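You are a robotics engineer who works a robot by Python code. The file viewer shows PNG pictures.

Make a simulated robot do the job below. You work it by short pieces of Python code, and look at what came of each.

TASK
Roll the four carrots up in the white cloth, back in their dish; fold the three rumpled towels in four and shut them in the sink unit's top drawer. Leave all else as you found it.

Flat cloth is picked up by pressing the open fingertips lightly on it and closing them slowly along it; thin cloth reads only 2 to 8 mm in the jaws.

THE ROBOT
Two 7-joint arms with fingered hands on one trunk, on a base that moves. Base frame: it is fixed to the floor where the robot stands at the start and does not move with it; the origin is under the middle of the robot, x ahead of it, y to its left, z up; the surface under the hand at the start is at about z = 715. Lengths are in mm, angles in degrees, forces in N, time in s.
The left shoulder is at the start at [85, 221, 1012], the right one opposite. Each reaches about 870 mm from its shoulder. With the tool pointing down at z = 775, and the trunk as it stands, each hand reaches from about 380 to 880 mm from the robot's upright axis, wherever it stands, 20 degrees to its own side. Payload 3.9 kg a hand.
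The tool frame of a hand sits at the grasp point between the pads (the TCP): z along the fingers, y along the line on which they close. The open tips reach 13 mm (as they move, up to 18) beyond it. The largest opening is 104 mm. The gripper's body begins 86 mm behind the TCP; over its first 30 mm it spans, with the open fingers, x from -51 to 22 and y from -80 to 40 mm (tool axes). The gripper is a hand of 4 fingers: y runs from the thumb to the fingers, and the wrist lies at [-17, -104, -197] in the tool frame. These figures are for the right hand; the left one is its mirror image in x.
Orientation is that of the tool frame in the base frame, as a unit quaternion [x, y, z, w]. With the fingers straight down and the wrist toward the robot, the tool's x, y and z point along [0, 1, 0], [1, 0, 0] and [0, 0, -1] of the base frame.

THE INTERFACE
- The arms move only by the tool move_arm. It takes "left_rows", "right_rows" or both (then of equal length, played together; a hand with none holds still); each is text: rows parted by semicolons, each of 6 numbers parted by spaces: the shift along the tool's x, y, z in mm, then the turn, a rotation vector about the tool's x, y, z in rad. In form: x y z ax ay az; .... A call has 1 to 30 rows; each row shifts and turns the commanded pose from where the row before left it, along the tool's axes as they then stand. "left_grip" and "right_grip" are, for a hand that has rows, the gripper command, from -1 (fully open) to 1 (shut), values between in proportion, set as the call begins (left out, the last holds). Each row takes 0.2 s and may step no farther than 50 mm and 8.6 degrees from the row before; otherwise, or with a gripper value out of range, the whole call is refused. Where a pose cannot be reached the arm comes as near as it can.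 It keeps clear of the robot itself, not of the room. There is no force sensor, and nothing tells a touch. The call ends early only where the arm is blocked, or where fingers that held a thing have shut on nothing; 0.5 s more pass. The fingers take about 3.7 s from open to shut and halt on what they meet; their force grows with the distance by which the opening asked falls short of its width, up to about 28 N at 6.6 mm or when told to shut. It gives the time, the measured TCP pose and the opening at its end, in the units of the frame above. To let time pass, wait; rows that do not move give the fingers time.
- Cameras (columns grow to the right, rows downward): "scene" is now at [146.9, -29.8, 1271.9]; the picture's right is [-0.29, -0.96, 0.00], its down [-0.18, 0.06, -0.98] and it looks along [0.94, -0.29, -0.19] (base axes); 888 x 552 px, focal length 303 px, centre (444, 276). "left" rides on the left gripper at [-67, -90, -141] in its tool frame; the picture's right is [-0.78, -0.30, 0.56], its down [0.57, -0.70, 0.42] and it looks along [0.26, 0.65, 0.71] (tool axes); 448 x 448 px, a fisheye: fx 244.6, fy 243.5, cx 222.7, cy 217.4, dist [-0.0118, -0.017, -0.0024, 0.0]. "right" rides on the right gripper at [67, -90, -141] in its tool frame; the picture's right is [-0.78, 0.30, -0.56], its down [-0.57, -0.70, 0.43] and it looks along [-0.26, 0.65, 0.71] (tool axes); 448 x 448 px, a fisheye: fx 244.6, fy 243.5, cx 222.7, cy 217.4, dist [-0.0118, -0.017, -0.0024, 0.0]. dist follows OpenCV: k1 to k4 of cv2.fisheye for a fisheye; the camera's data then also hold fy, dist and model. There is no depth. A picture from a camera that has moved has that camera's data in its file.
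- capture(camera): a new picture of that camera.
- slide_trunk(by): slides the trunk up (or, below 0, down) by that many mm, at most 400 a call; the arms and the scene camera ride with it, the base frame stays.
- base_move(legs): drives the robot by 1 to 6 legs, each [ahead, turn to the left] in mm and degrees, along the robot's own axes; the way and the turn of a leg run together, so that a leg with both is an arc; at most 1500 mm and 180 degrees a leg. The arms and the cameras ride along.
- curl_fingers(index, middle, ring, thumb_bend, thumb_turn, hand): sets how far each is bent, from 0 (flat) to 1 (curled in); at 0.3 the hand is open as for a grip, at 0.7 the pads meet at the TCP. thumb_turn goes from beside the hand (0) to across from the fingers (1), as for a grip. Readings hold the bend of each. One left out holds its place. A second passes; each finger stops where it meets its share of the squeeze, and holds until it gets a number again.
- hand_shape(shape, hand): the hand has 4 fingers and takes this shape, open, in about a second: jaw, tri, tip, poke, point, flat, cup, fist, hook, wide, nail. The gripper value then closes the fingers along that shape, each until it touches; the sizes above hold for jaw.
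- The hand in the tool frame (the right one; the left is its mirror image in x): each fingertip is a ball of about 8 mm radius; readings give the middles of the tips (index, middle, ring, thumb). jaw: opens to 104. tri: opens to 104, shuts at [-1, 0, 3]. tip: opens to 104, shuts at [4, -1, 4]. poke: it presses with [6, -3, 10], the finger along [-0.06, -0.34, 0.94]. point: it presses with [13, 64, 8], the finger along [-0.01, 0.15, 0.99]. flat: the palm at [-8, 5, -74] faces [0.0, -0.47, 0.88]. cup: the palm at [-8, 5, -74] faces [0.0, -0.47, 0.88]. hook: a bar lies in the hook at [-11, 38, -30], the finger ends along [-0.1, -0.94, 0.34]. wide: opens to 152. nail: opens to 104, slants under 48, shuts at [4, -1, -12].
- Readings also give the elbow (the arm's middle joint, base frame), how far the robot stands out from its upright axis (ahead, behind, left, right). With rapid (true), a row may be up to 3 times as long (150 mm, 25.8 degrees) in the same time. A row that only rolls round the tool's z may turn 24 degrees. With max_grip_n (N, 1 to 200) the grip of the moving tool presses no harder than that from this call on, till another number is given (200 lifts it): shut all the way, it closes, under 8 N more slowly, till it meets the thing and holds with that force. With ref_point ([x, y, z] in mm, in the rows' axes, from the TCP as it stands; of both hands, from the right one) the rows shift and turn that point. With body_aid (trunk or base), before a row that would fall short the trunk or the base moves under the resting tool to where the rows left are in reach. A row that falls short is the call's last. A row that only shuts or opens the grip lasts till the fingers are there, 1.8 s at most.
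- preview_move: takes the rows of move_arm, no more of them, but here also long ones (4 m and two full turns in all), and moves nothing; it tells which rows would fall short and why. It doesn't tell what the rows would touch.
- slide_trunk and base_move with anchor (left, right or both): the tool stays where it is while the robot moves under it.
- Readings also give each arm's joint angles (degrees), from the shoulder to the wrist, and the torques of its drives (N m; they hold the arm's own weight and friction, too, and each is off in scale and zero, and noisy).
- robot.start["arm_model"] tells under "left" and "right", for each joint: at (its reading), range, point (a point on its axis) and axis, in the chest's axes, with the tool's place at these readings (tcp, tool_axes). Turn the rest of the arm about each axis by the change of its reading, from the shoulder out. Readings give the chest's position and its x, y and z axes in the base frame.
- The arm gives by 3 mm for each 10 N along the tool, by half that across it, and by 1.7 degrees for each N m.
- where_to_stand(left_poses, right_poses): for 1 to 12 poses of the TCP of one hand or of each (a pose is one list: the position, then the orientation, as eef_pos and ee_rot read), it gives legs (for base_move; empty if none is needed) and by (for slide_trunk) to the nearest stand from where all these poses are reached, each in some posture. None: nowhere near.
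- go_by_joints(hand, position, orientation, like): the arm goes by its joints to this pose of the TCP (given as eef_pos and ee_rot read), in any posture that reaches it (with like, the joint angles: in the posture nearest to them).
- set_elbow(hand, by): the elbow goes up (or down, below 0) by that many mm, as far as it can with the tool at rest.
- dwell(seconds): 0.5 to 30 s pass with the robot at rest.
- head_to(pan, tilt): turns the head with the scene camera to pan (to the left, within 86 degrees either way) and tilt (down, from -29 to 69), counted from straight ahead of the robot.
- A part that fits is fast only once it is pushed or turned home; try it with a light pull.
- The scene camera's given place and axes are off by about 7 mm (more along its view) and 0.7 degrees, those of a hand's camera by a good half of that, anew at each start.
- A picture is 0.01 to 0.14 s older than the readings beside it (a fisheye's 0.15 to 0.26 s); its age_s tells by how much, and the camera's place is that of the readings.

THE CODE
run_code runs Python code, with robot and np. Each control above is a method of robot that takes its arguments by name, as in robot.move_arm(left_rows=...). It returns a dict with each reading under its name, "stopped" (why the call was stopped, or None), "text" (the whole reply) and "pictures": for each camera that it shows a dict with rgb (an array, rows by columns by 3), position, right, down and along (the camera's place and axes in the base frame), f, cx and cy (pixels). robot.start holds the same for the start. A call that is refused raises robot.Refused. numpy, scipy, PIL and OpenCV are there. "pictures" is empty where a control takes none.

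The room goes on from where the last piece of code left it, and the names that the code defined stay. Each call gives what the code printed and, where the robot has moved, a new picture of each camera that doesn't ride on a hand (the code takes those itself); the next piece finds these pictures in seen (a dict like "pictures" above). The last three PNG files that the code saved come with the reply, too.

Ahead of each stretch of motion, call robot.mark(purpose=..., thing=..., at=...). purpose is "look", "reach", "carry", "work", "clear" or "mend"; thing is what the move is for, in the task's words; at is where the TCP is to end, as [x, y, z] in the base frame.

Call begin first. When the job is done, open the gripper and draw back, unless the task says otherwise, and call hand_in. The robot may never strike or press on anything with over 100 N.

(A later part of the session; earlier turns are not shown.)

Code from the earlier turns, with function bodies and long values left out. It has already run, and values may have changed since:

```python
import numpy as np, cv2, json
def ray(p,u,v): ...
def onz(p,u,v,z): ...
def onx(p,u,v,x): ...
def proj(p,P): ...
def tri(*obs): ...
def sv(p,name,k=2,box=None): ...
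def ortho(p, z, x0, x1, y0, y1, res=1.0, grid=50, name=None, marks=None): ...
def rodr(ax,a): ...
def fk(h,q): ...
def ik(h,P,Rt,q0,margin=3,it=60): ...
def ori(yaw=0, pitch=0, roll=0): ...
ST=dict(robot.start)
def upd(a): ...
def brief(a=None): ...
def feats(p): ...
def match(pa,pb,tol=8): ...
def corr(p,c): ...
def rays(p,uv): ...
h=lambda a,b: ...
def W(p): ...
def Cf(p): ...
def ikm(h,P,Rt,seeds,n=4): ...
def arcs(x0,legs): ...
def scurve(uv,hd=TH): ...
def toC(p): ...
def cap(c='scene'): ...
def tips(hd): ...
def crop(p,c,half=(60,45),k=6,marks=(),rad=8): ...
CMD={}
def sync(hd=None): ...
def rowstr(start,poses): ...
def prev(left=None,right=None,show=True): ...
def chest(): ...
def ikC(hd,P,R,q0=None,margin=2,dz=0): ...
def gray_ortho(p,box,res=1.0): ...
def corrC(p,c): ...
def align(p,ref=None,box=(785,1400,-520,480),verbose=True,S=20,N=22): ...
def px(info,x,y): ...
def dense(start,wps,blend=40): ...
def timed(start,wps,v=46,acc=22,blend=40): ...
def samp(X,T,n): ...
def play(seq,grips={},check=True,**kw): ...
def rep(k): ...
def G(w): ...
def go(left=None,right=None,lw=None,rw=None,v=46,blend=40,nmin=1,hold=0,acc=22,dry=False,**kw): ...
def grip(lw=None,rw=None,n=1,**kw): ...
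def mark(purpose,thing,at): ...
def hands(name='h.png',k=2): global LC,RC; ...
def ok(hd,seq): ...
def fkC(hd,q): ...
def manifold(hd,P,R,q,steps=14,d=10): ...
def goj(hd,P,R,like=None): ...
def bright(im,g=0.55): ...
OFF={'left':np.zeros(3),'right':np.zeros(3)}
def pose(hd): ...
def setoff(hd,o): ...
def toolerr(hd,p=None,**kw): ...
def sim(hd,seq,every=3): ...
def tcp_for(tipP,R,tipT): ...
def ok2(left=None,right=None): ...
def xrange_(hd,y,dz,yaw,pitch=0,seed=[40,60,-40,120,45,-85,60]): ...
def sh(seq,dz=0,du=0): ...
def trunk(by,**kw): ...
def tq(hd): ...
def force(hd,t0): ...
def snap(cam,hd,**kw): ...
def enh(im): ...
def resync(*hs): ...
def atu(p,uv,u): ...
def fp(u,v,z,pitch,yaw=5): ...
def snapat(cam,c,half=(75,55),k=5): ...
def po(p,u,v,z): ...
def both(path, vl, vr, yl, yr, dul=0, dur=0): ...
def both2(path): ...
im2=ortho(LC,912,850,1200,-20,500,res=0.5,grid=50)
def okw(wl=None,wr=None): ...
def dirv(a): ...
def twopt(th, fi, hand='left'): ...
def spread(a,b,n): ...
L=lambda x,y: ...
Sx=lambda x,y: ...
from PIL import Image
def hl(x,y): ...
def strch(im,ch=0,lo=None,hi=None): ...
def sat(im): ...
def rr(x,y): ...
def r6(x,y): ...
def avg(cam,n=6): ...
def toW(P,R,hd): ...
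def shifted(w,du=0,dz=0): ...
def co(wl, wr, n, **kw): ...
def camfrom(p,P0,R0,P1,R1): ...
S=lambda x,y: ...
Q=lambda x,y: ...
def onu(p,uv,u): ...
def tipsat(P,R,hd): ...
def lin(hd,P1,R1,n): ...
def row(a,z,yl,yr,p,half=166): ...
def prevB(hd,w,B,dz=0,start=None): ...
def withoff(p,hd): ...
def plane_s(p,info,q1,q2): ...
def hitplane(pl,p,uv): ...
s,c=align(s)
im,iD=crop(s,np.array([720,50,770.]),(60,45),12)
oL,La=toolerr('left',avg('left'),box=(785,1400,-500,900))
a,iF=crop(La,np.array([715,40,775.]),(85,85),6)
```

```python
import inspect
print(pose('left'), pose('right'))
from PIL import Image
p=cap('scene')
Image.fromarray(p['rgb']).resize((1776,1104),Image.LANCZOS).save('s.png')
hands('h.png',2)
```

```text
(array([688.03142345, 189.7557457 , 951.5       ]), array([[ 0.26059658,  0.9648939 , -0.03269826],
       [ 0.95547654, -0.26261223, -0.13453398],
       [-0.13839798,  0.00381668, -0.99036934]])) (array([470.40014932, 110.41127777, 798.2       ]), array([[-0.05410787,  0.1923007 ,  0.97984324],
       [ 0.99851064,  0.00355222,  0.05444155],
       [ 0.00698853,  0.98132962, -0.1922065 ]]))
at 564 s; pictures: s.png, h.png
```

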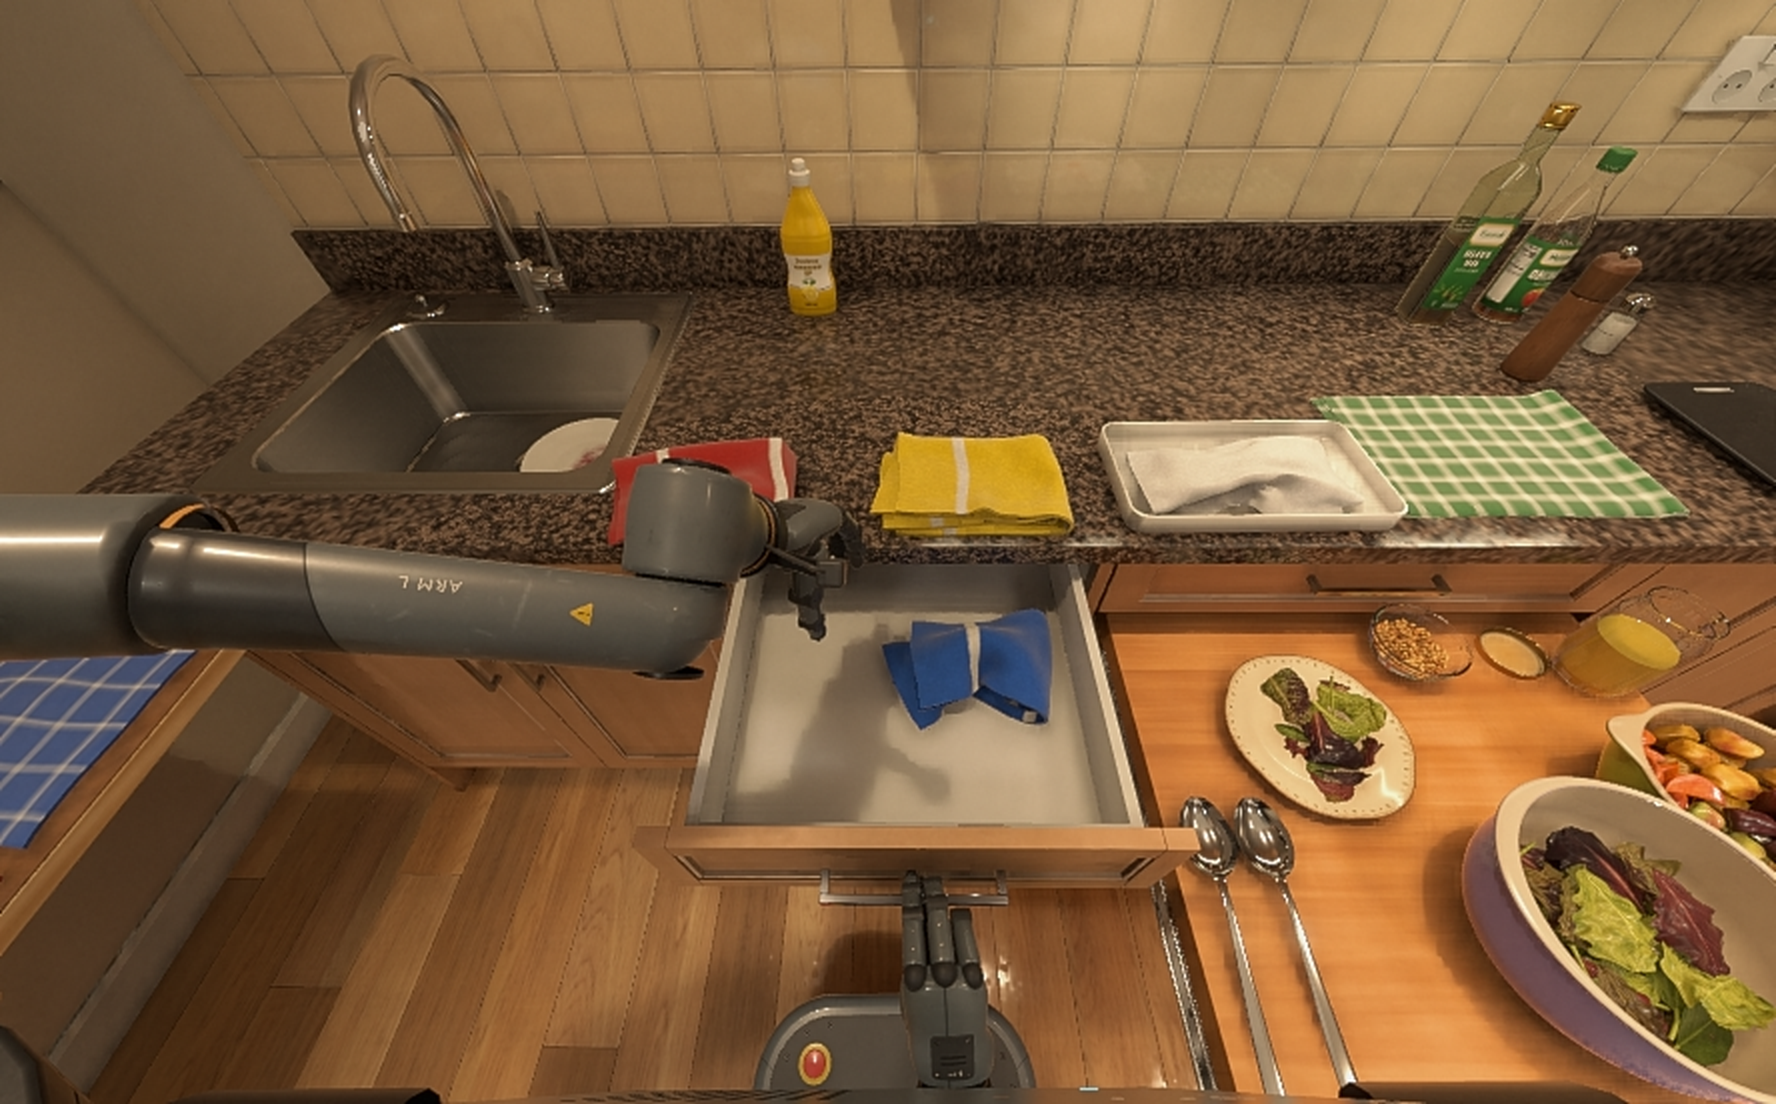

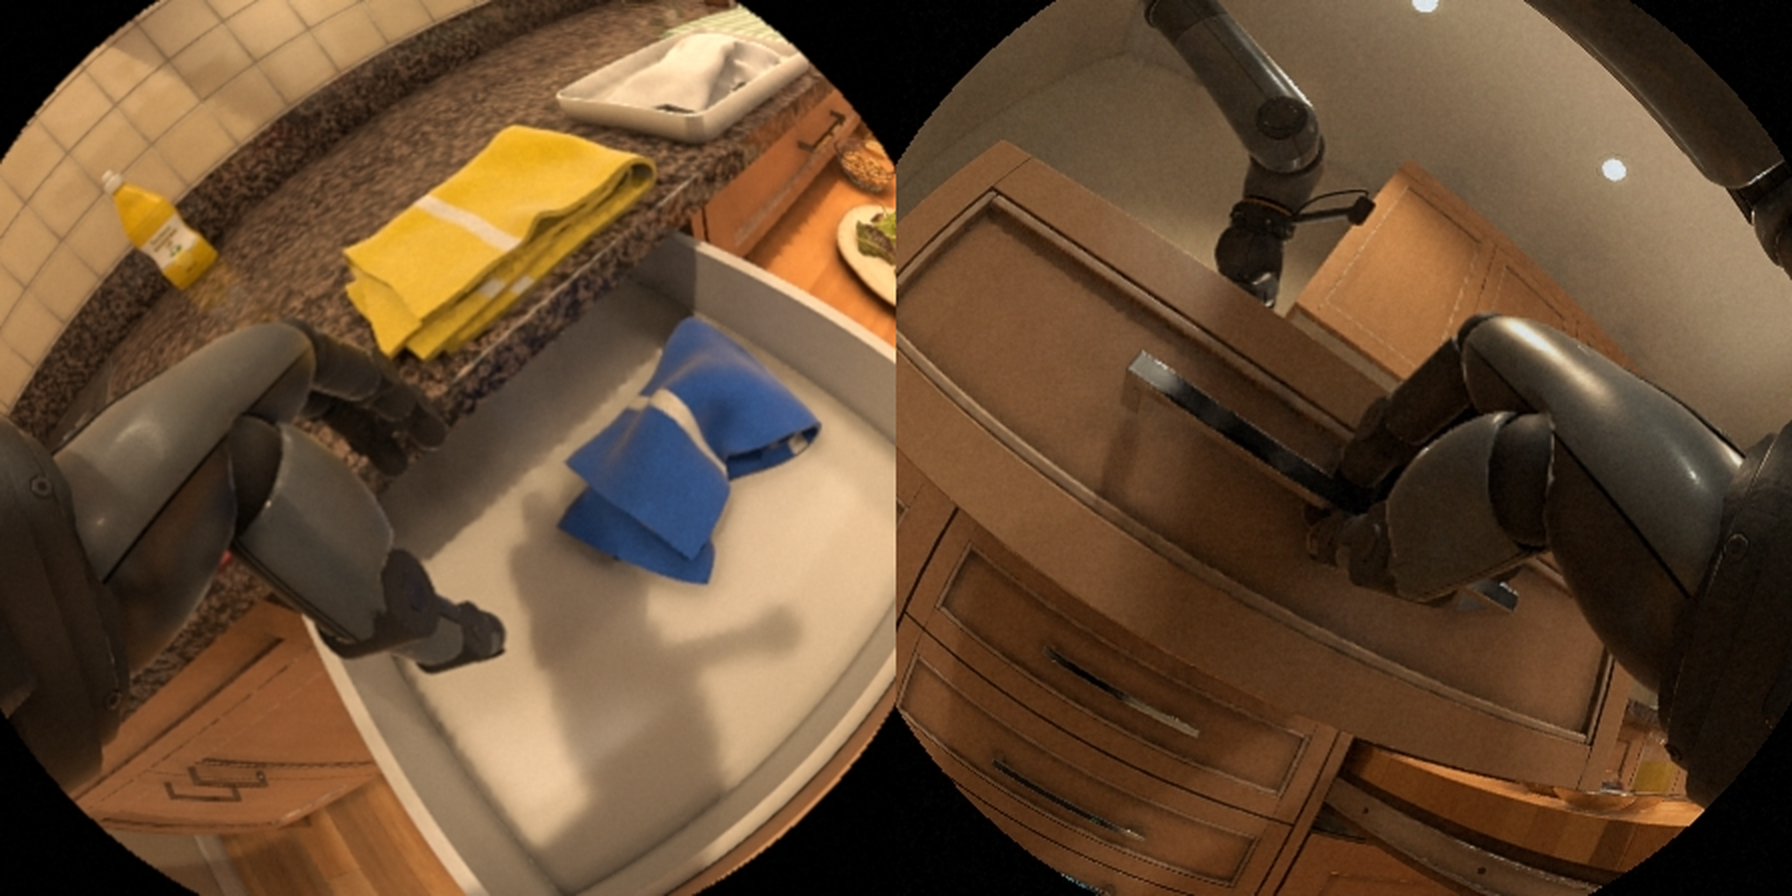

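```python
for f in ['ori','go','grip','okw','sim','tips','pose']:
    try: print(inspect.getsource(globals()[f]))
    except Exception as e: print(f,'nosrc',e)
np.set_printoptions(precision=2,suppress=True)
print(ori(-90,0)); print(ori(-90,-25)); print(ori(0,0)); print(ori(90,0))
print(tips('left'))
print(OFF, CMD)
print({k:(v if k not in('pictures','text') else None) for k,v in ST.items()} if isinstance(ST,dict) else ST)
pa=avg('scene'); pa,c=align(pa)
im,info=crop(pa,(480,330),(80,60),8); 
(im if hasattr(im,'save') else Image.fromarray(im)).save('c.png')
la=avg('left'); im2,info2=crop(la,(345,230),(80,75),7); (im2 if hasattr(im2,'save') else Image.fromarray(im2)).save('c2.png')
```

```text
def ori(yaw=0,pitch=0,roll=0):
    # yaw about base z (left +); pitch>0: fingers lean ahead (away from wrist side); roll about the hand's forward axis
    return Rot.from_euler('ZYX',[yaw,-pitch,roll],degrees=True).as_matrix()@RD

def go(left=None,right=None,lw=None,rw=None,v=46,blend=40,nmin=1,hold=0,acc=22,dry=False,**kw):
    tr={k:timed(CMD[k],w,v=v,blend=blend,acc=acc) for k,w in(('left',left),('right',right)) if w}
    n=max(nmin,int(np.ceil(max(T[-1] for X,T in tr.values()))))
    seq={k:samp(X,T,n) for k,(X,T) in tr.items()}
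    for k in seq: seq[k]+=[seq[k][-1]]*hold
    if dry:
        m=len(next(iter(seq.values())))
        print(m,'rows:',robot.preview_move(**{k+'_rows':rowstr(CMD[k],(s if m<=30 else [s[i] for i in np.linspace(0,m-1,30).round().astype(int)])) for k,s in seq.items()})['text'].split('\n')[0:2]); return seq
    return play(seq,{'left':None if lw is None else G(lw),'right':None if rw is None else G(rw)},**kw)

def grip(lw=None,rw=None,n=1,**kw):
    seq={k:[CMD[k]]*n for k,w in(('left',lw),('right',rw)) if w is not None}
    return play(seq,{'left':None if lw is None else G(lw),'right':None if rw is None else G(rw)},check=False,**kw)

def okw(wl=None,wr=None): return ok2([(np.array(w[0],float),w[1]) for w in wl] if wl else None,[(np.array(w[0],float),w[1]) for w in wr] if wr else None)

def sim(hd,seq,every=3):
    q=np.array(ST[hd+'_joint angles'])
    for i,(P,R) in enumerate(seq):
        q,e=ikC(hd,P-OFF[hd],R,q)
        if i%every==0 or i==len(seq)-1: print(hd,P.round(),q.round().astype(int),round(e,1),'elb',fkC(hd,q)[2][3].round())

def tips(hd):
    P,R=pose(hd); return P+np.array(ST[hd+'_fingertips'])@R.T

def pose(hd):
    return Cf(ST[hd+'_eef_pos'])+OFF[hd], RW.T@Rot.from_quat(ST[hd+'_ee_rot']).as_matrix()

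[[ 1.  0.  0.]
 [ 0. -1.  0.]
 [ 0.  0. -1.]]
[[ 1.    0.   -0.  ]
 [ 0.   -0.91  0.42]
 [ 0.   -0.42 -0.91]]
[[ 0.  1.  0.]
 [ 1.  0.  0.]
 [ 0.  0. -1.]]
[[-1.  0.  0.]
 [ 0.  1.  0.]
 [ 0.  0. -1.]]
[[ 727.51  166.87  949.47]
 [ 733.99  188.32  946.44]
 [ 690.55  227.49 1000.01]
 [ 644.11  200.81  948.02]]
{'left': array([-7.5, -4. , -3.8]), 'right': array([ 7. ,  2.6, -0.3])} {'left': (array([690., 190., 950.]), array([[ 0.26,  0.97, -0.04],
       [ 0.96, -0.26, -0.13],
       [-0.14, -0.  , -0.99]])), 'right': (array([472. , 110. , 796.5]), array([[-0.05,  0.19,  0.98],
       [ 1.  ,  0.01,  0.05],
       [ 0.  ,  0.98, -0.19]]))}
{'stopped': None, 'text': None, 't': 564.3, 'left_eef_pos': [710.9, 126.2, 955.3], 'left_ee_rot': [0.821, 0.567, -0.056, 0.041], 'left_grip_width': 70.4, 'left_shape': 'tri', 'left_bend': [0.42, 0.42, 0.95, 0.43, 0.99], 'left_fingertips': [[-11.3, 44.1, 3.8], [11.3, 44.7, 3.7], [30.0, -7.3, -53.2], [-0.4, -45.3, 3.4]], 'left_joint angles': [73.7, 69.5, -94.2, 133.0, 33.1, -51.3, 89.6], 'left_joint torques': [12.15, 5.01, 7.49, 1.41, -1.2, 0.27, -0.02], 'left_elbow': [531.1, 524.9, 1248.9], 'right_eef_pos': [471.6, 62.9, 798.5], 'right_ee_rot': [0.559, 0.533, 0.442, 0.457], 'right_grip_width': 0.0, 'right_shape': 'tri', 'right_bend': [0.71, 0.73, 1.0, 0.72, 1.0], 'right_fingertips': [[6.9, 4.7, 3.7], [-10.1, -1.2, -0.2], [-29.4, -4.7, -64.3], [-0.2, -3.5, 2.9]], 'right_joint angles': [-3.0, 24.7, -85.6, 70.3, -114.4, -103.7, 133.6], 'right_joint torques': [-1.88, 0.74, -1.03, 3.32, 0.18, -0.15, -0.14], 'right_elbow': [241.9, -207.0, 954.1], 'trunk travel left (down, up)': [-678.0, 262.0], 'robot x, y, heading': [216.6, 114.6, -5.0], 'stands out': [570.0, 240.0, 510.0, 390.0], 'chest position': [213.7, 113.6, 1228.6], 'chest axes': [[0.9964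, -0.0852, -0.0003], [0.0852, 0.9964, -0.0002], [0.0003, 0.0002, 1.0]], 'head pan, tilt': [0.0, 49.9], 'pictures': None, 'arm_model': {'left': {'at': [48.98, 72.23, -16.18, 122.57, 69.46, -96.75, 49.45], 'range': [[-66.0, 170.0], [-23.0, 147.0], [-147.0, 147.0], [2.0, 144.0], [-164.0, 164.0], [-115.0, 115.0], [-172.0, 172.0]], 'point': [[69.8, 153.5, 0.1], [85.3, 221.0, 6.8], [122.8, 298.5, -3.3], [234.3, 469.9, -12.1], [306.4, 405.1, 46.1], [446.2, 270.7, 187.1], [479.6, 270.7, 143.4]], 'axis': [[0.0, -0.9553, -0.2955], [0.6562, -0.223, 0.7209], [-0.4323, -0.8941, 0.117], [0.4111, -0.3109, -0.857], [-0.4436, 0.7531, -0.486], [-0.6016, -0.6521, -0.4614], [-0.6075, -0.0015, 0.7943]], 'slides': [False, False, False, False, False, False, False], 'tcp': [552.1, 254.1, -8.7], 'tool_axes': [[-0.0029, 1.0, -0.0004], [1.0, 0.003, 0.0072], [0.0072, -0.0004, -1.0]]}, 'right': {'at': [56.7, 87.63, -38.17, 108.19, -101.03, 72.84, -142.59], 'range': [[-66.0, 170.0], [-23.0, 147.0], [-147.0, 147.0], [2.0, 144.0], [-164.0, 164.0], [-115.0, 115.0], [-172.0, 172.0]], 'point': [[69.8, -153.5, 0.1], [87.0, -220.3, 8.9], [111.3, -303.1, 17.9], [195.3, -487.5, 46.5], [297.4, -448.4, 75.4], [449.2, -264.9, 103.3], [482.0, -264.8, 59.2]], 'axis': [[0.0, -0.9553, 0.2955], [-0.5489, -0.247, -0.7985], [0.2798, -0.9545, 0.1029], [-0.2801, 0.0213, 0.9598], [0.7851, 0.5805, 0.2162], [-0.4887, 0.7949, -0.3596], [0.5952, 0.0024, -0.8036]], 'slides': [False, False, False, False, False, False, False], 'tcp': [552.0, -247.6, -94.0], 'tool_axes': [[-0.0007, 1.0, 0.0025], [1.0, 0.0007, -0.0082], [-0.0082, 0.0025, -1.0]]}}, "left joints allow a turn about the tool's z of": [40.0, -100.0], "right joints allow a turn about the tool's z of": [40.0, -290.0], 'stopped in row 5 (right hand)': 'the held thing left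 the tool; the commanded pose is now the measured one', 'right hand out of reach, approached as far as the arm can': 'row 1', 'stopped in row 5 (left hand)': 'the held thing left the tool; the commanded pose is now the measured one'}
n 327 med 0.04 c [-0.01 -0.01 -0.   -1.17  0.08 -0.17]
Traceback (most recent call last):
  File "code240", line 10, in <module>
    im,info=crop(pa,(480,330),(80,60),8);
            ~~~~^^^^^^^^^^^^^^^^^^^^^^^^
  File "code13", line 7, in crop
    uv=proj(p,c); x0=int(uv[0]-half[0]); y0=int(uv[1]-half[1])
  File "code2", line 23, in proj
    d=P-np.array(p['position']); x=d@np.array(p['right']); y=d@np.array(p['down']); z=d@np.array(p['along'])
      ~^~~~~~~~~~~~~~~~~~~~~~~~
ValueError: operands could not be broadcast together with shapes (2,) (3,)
at 564 s; pictures: none, as the robot has not moved
```

```python
def sv(im,n): (im if hasattr(im,'save') else Image.fromarray(im)).save(n)
im,info=crop(pa,np.array([700,45,780.]),(80,55),9); sv(im,'c.png')
la=avg('left'); im2,info2=crop(la,np.array([700,45,780.]),(85,75),7); sv(im2,'c2.png')
o=ortho(pa,775,480,830,-120,340,res=0.4,grid=50); sv(o,'o.png')
```

```text
at 564 s; pictures: c.png, c2.png, o.png
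```

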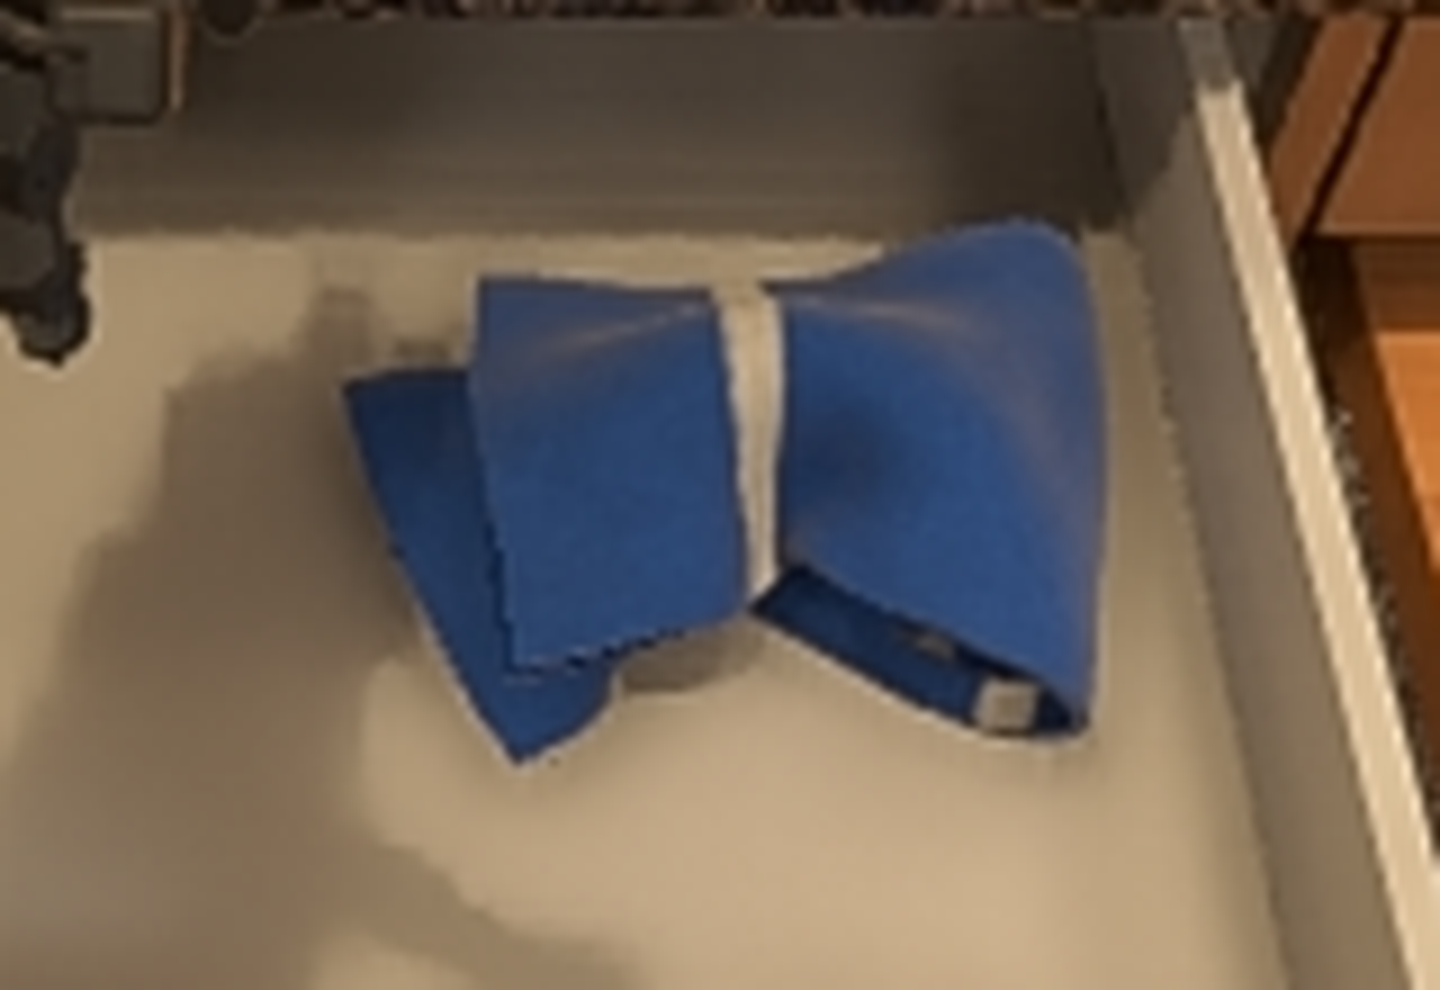

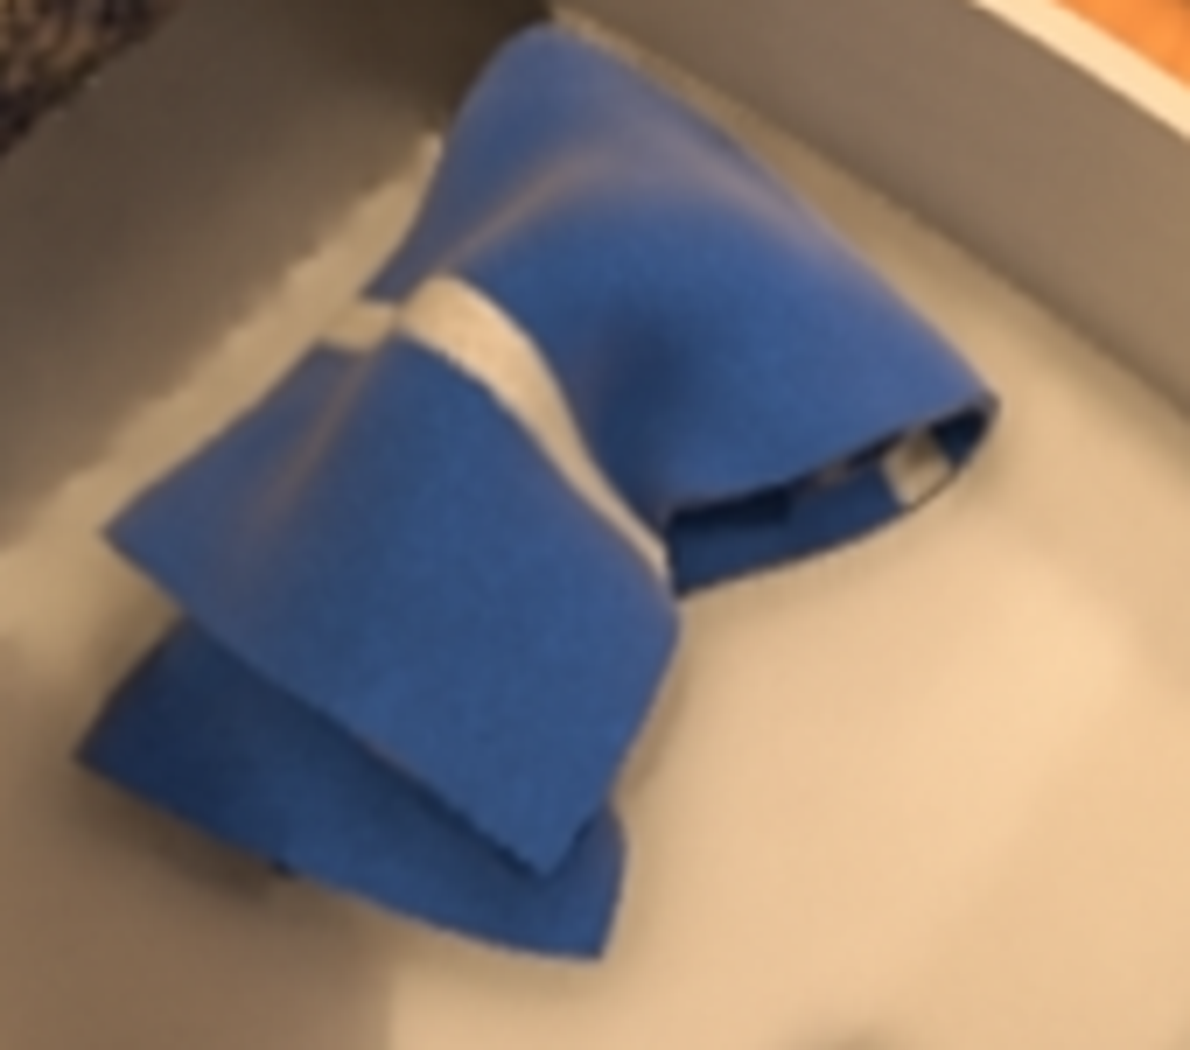

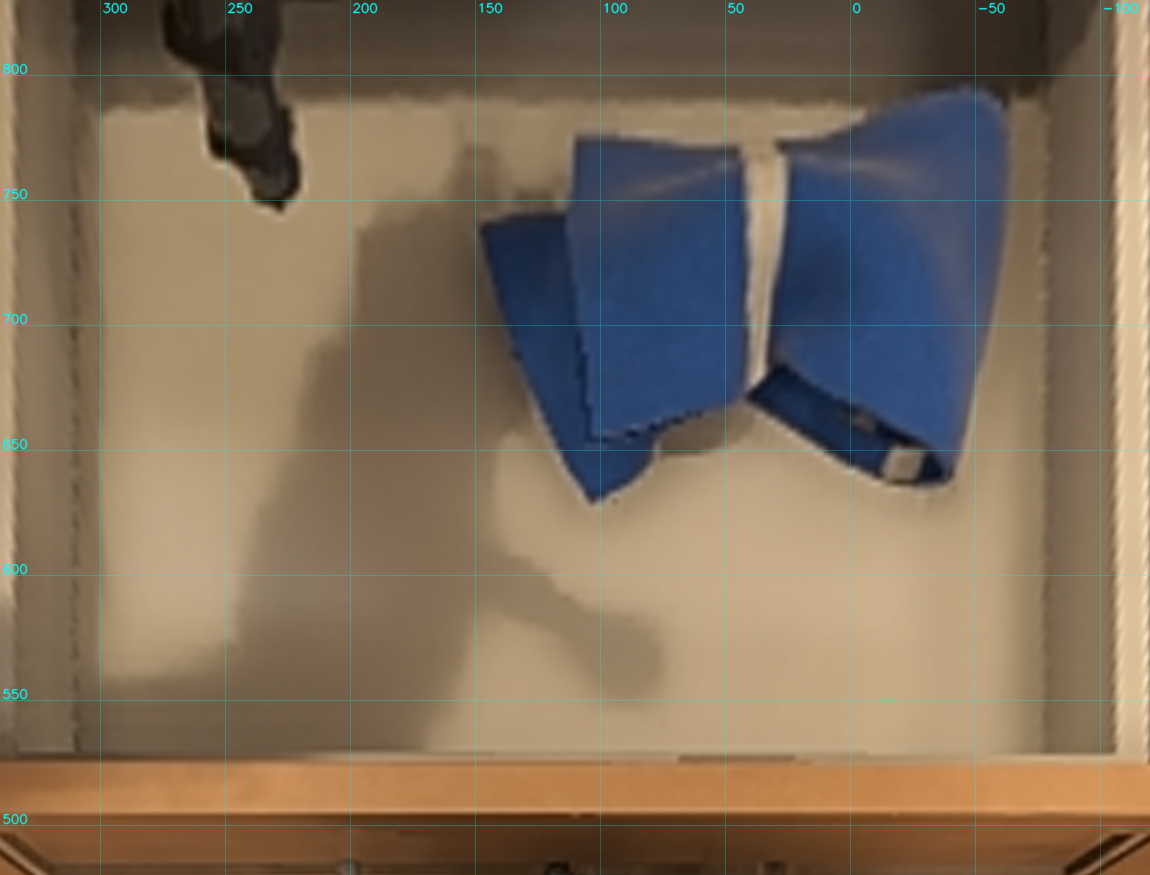

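```python
R90=ori(-90,0)
w=[((690,90,900),ori(-65,0,-2)),((710,35,840),R90),((712,35,800),R90,20)]
seq=go(left=w,lw=50,dry=True)
sim('left',seq['left'],every=2)
print(okw(wl=w+[((712,35,786),R90),((712,120,786),R90),((712,120,830),R90),((712,40,830),ori(-90,-15)),((712,40,775),ori(-90,-15)),((690,100,900),R90),((680,235,1030),R90),((690,235,950),R90),((700,130,870),ori(-90,-15)),((715,20,805),ori(-90,-25))]))
```

```text
13 rows: ['every row is in reach', 'left fingertips at the last pose, as now bent (base frame): [[703.0, -73.0, 801.0], [725.0, -75.0, 801.0], [749.0, -26.0, 859.0], [723.0, 15.0, 802.0]]']
left [690. 186. 948.] [ 74  69 -95 132  34 -50  88] 0.2 elb [ 481.  571. 1248.]
left [690. 161. 935.] [ 76  65 -97 128  36 -43  77] 0.1 elb [ 497.  557. 1245.]
left [690. 132. 921.] [  79   59 -100  123   42  -34   63] 0.1 elb [ 517.  533. 1249.]
left [690. 102. 906.] [  86   52 -106  117   52  -25   46] 0.2 elb [ 540.  499. 1262.]
left [697.  71. 880.] [  95   40 -115  107   73  -13   24] 0.5 elb [ 565.  436. 1288.]
left [709.  39. 842.] [  86   31 -103   91  107  -24  -26] 0.1 elb [ 576.  403. 1232.]
left [712.  35. 800.] [  80   26 -101   83  108  -26  -34] 0.4 elb [ 573.  389. 1194.]
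OK
at 564 s; pictures: scene
```

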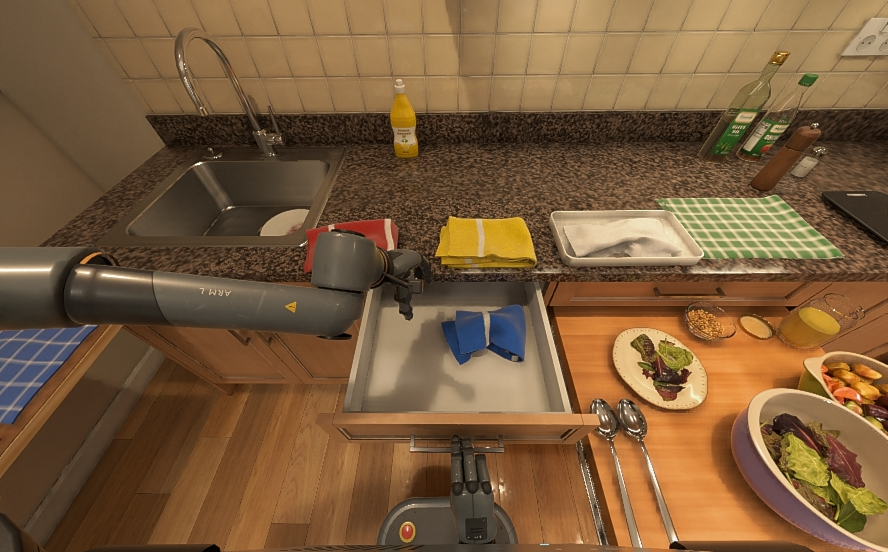

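```python
mark('mend','blue towel',(712,35,787))
go(left=w+[((712,35,788),R90,10)],lw=50)
print(pose('left')[0]-CMD['left'][0], tips('left'), ST['left_joint angles'], ST['left_bend'],ST['left_joint torques'])
hands('h.png',2)
p=cap('scene'); im,info=crop(p,np.array([700,45,800.]),(110,75),6); sv(im,'c.png')
```

```text
left at [711.   33.8 793.3] err [-1.  -1.2  5.3] [ 0.  -0.5  0.2] w 49.3 q [79, 26, -101, 83, 107, -26, -33] t 567.4
[-1.02 -1.16  5.3 ] [[701.34   1.5  789.51]
 [721.93   2.38 790.57]
 [740.53  41.24 846.74]
 [710.08  66.64 790.11]] [79.0, 26.1, -100.8, 82.9, 107.3, -25.5, -33.2] [0.51, 0.52, 0.95, 0.5, 1.0] [13.27, 3.93, 3.83, -0.67, -0.44, 0.08, -0.17]
at 567 s; pictures: scene, h.png, c.png
```

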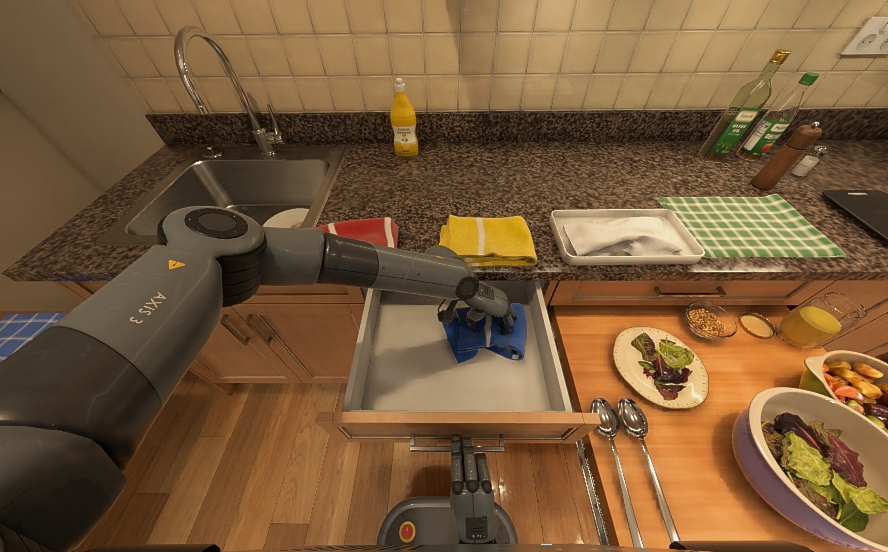

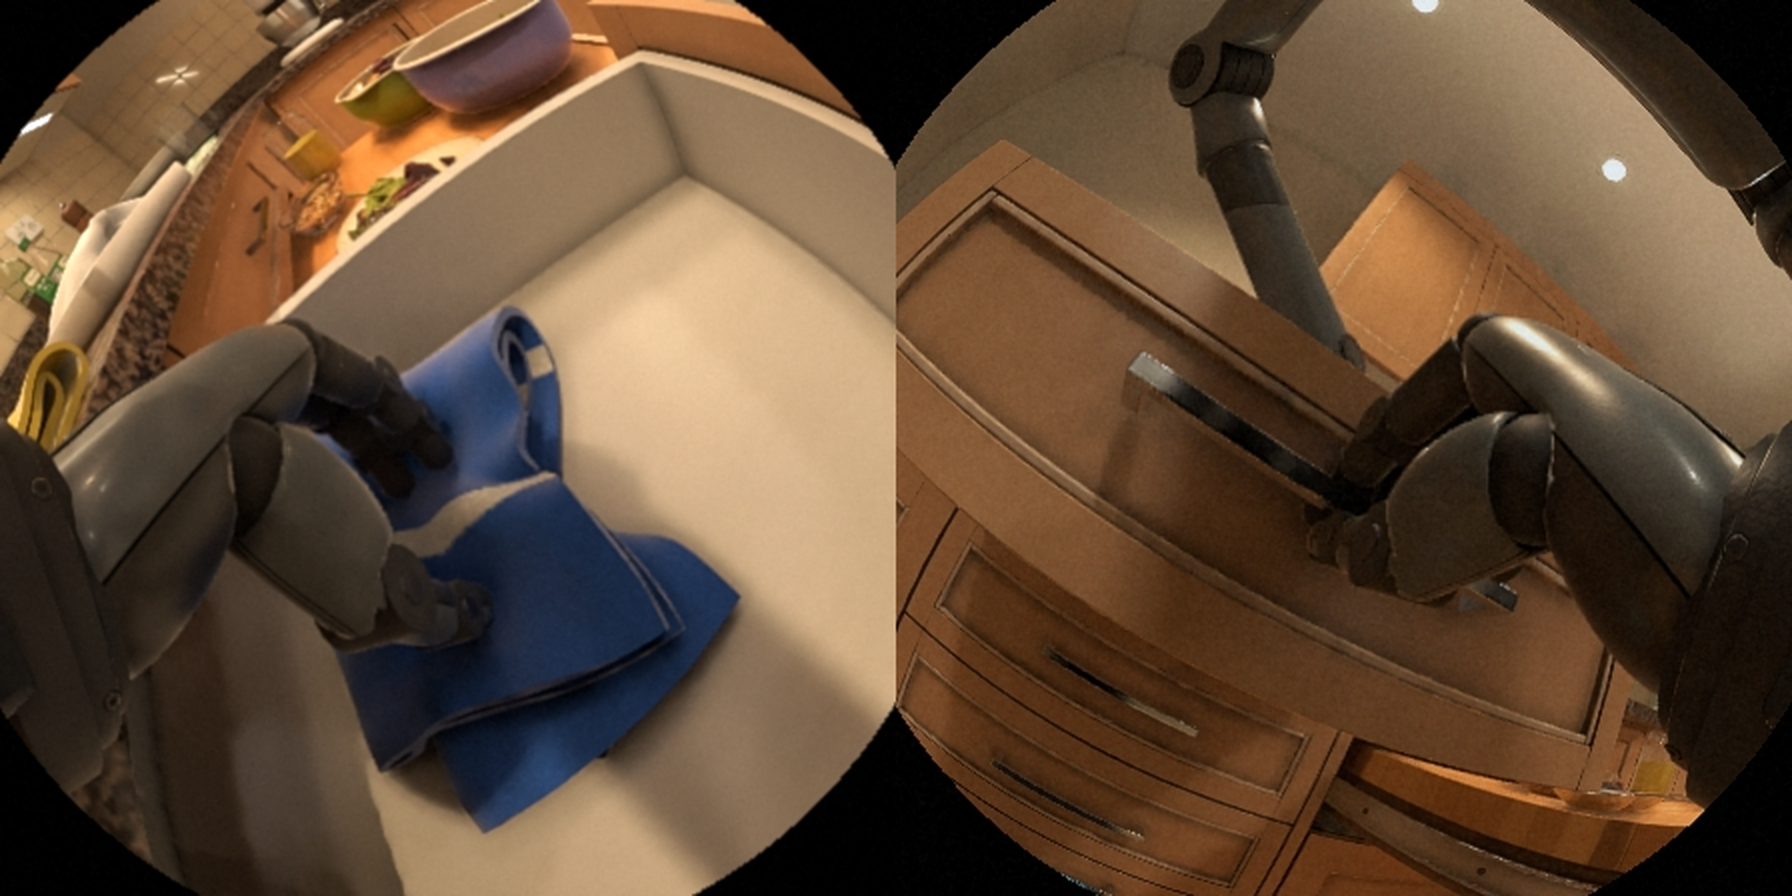

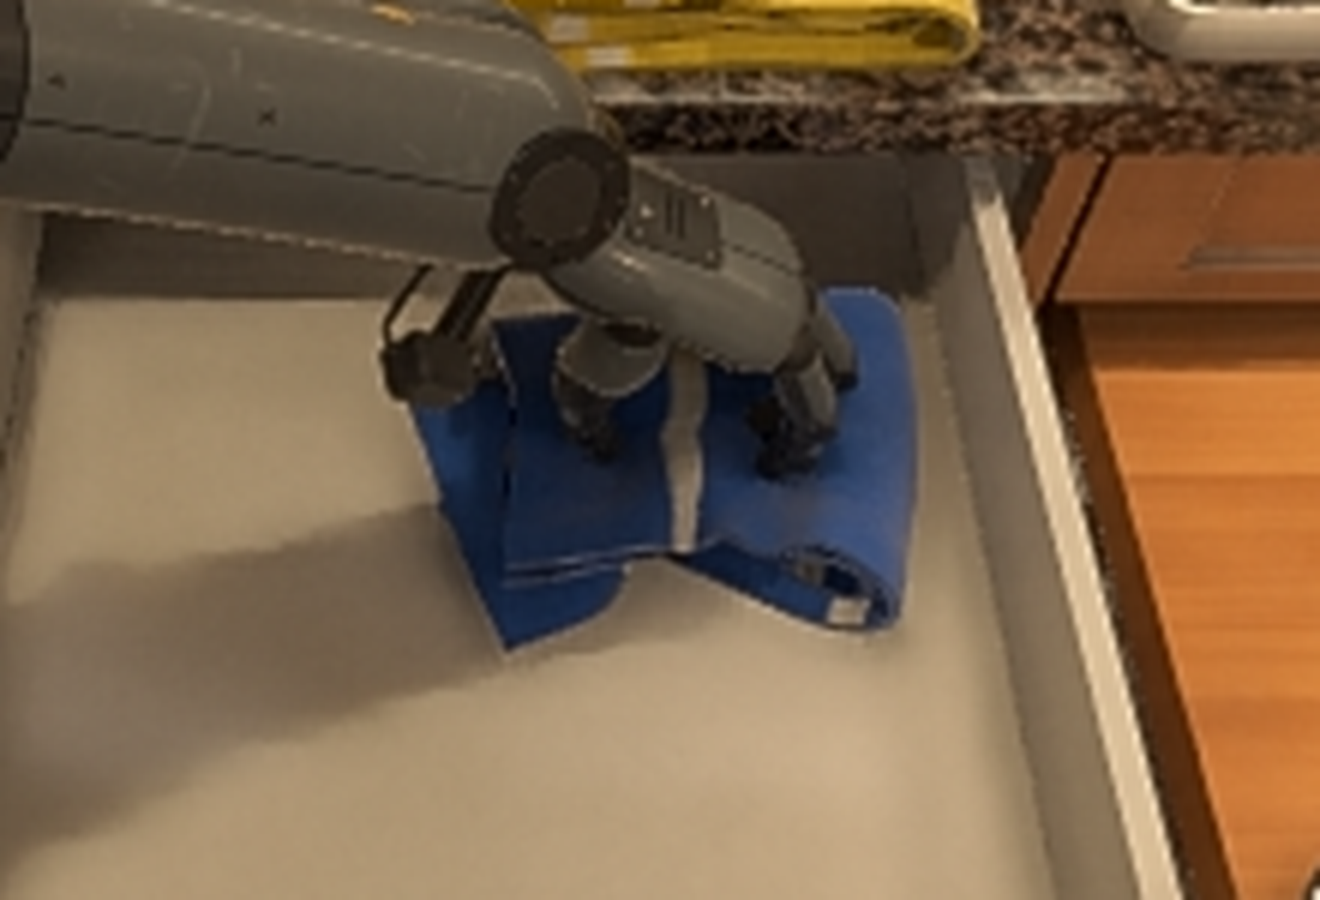

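```python
go(left=[((712,45,792),R90,12),((708,115,792),R90,18)],blend=5)
print(tips('left'))
go(left=[((708,113,815),R90,20),((708,85,835),ori(-90,-8),25)])
hands('h.png',2)
p=avg('scene'); p,c=align(p); im,info=crop(p,np.array([700,95,800.]),(110,75),6); sv(im,'c.png')
o=ortho(p,775,480,830,-120,340,res=0.4,grid=50); sv(o,'o.png')
```

```text
left at [707.4 113.1 795.4] err [-0.6 -1.9  3.4] [-0.1 -0.3  0.1] w 50.4 q [76, 39, -100, 92, 109, -26, -40] t 568.8
[[697.36  80.93 791.69]
 [718.46  79.37 791.22]
 [737.03 120.51 848.77]
 [707.03 147.25 791.84]]
left at [707.1  84.5 835.9] err [-0.9 -0.5  0.9] [-0.1 -0.3  0.3] w 48.7 q [88, 34, -105, 94, 104, -30, -24] t 570.0
n 323 med 0.04 c [-0.01 -0.01 -0.01 -1.19  0.07 -0.19]
at 570 s; pictures: scene, h.png, c.png, o.png
```

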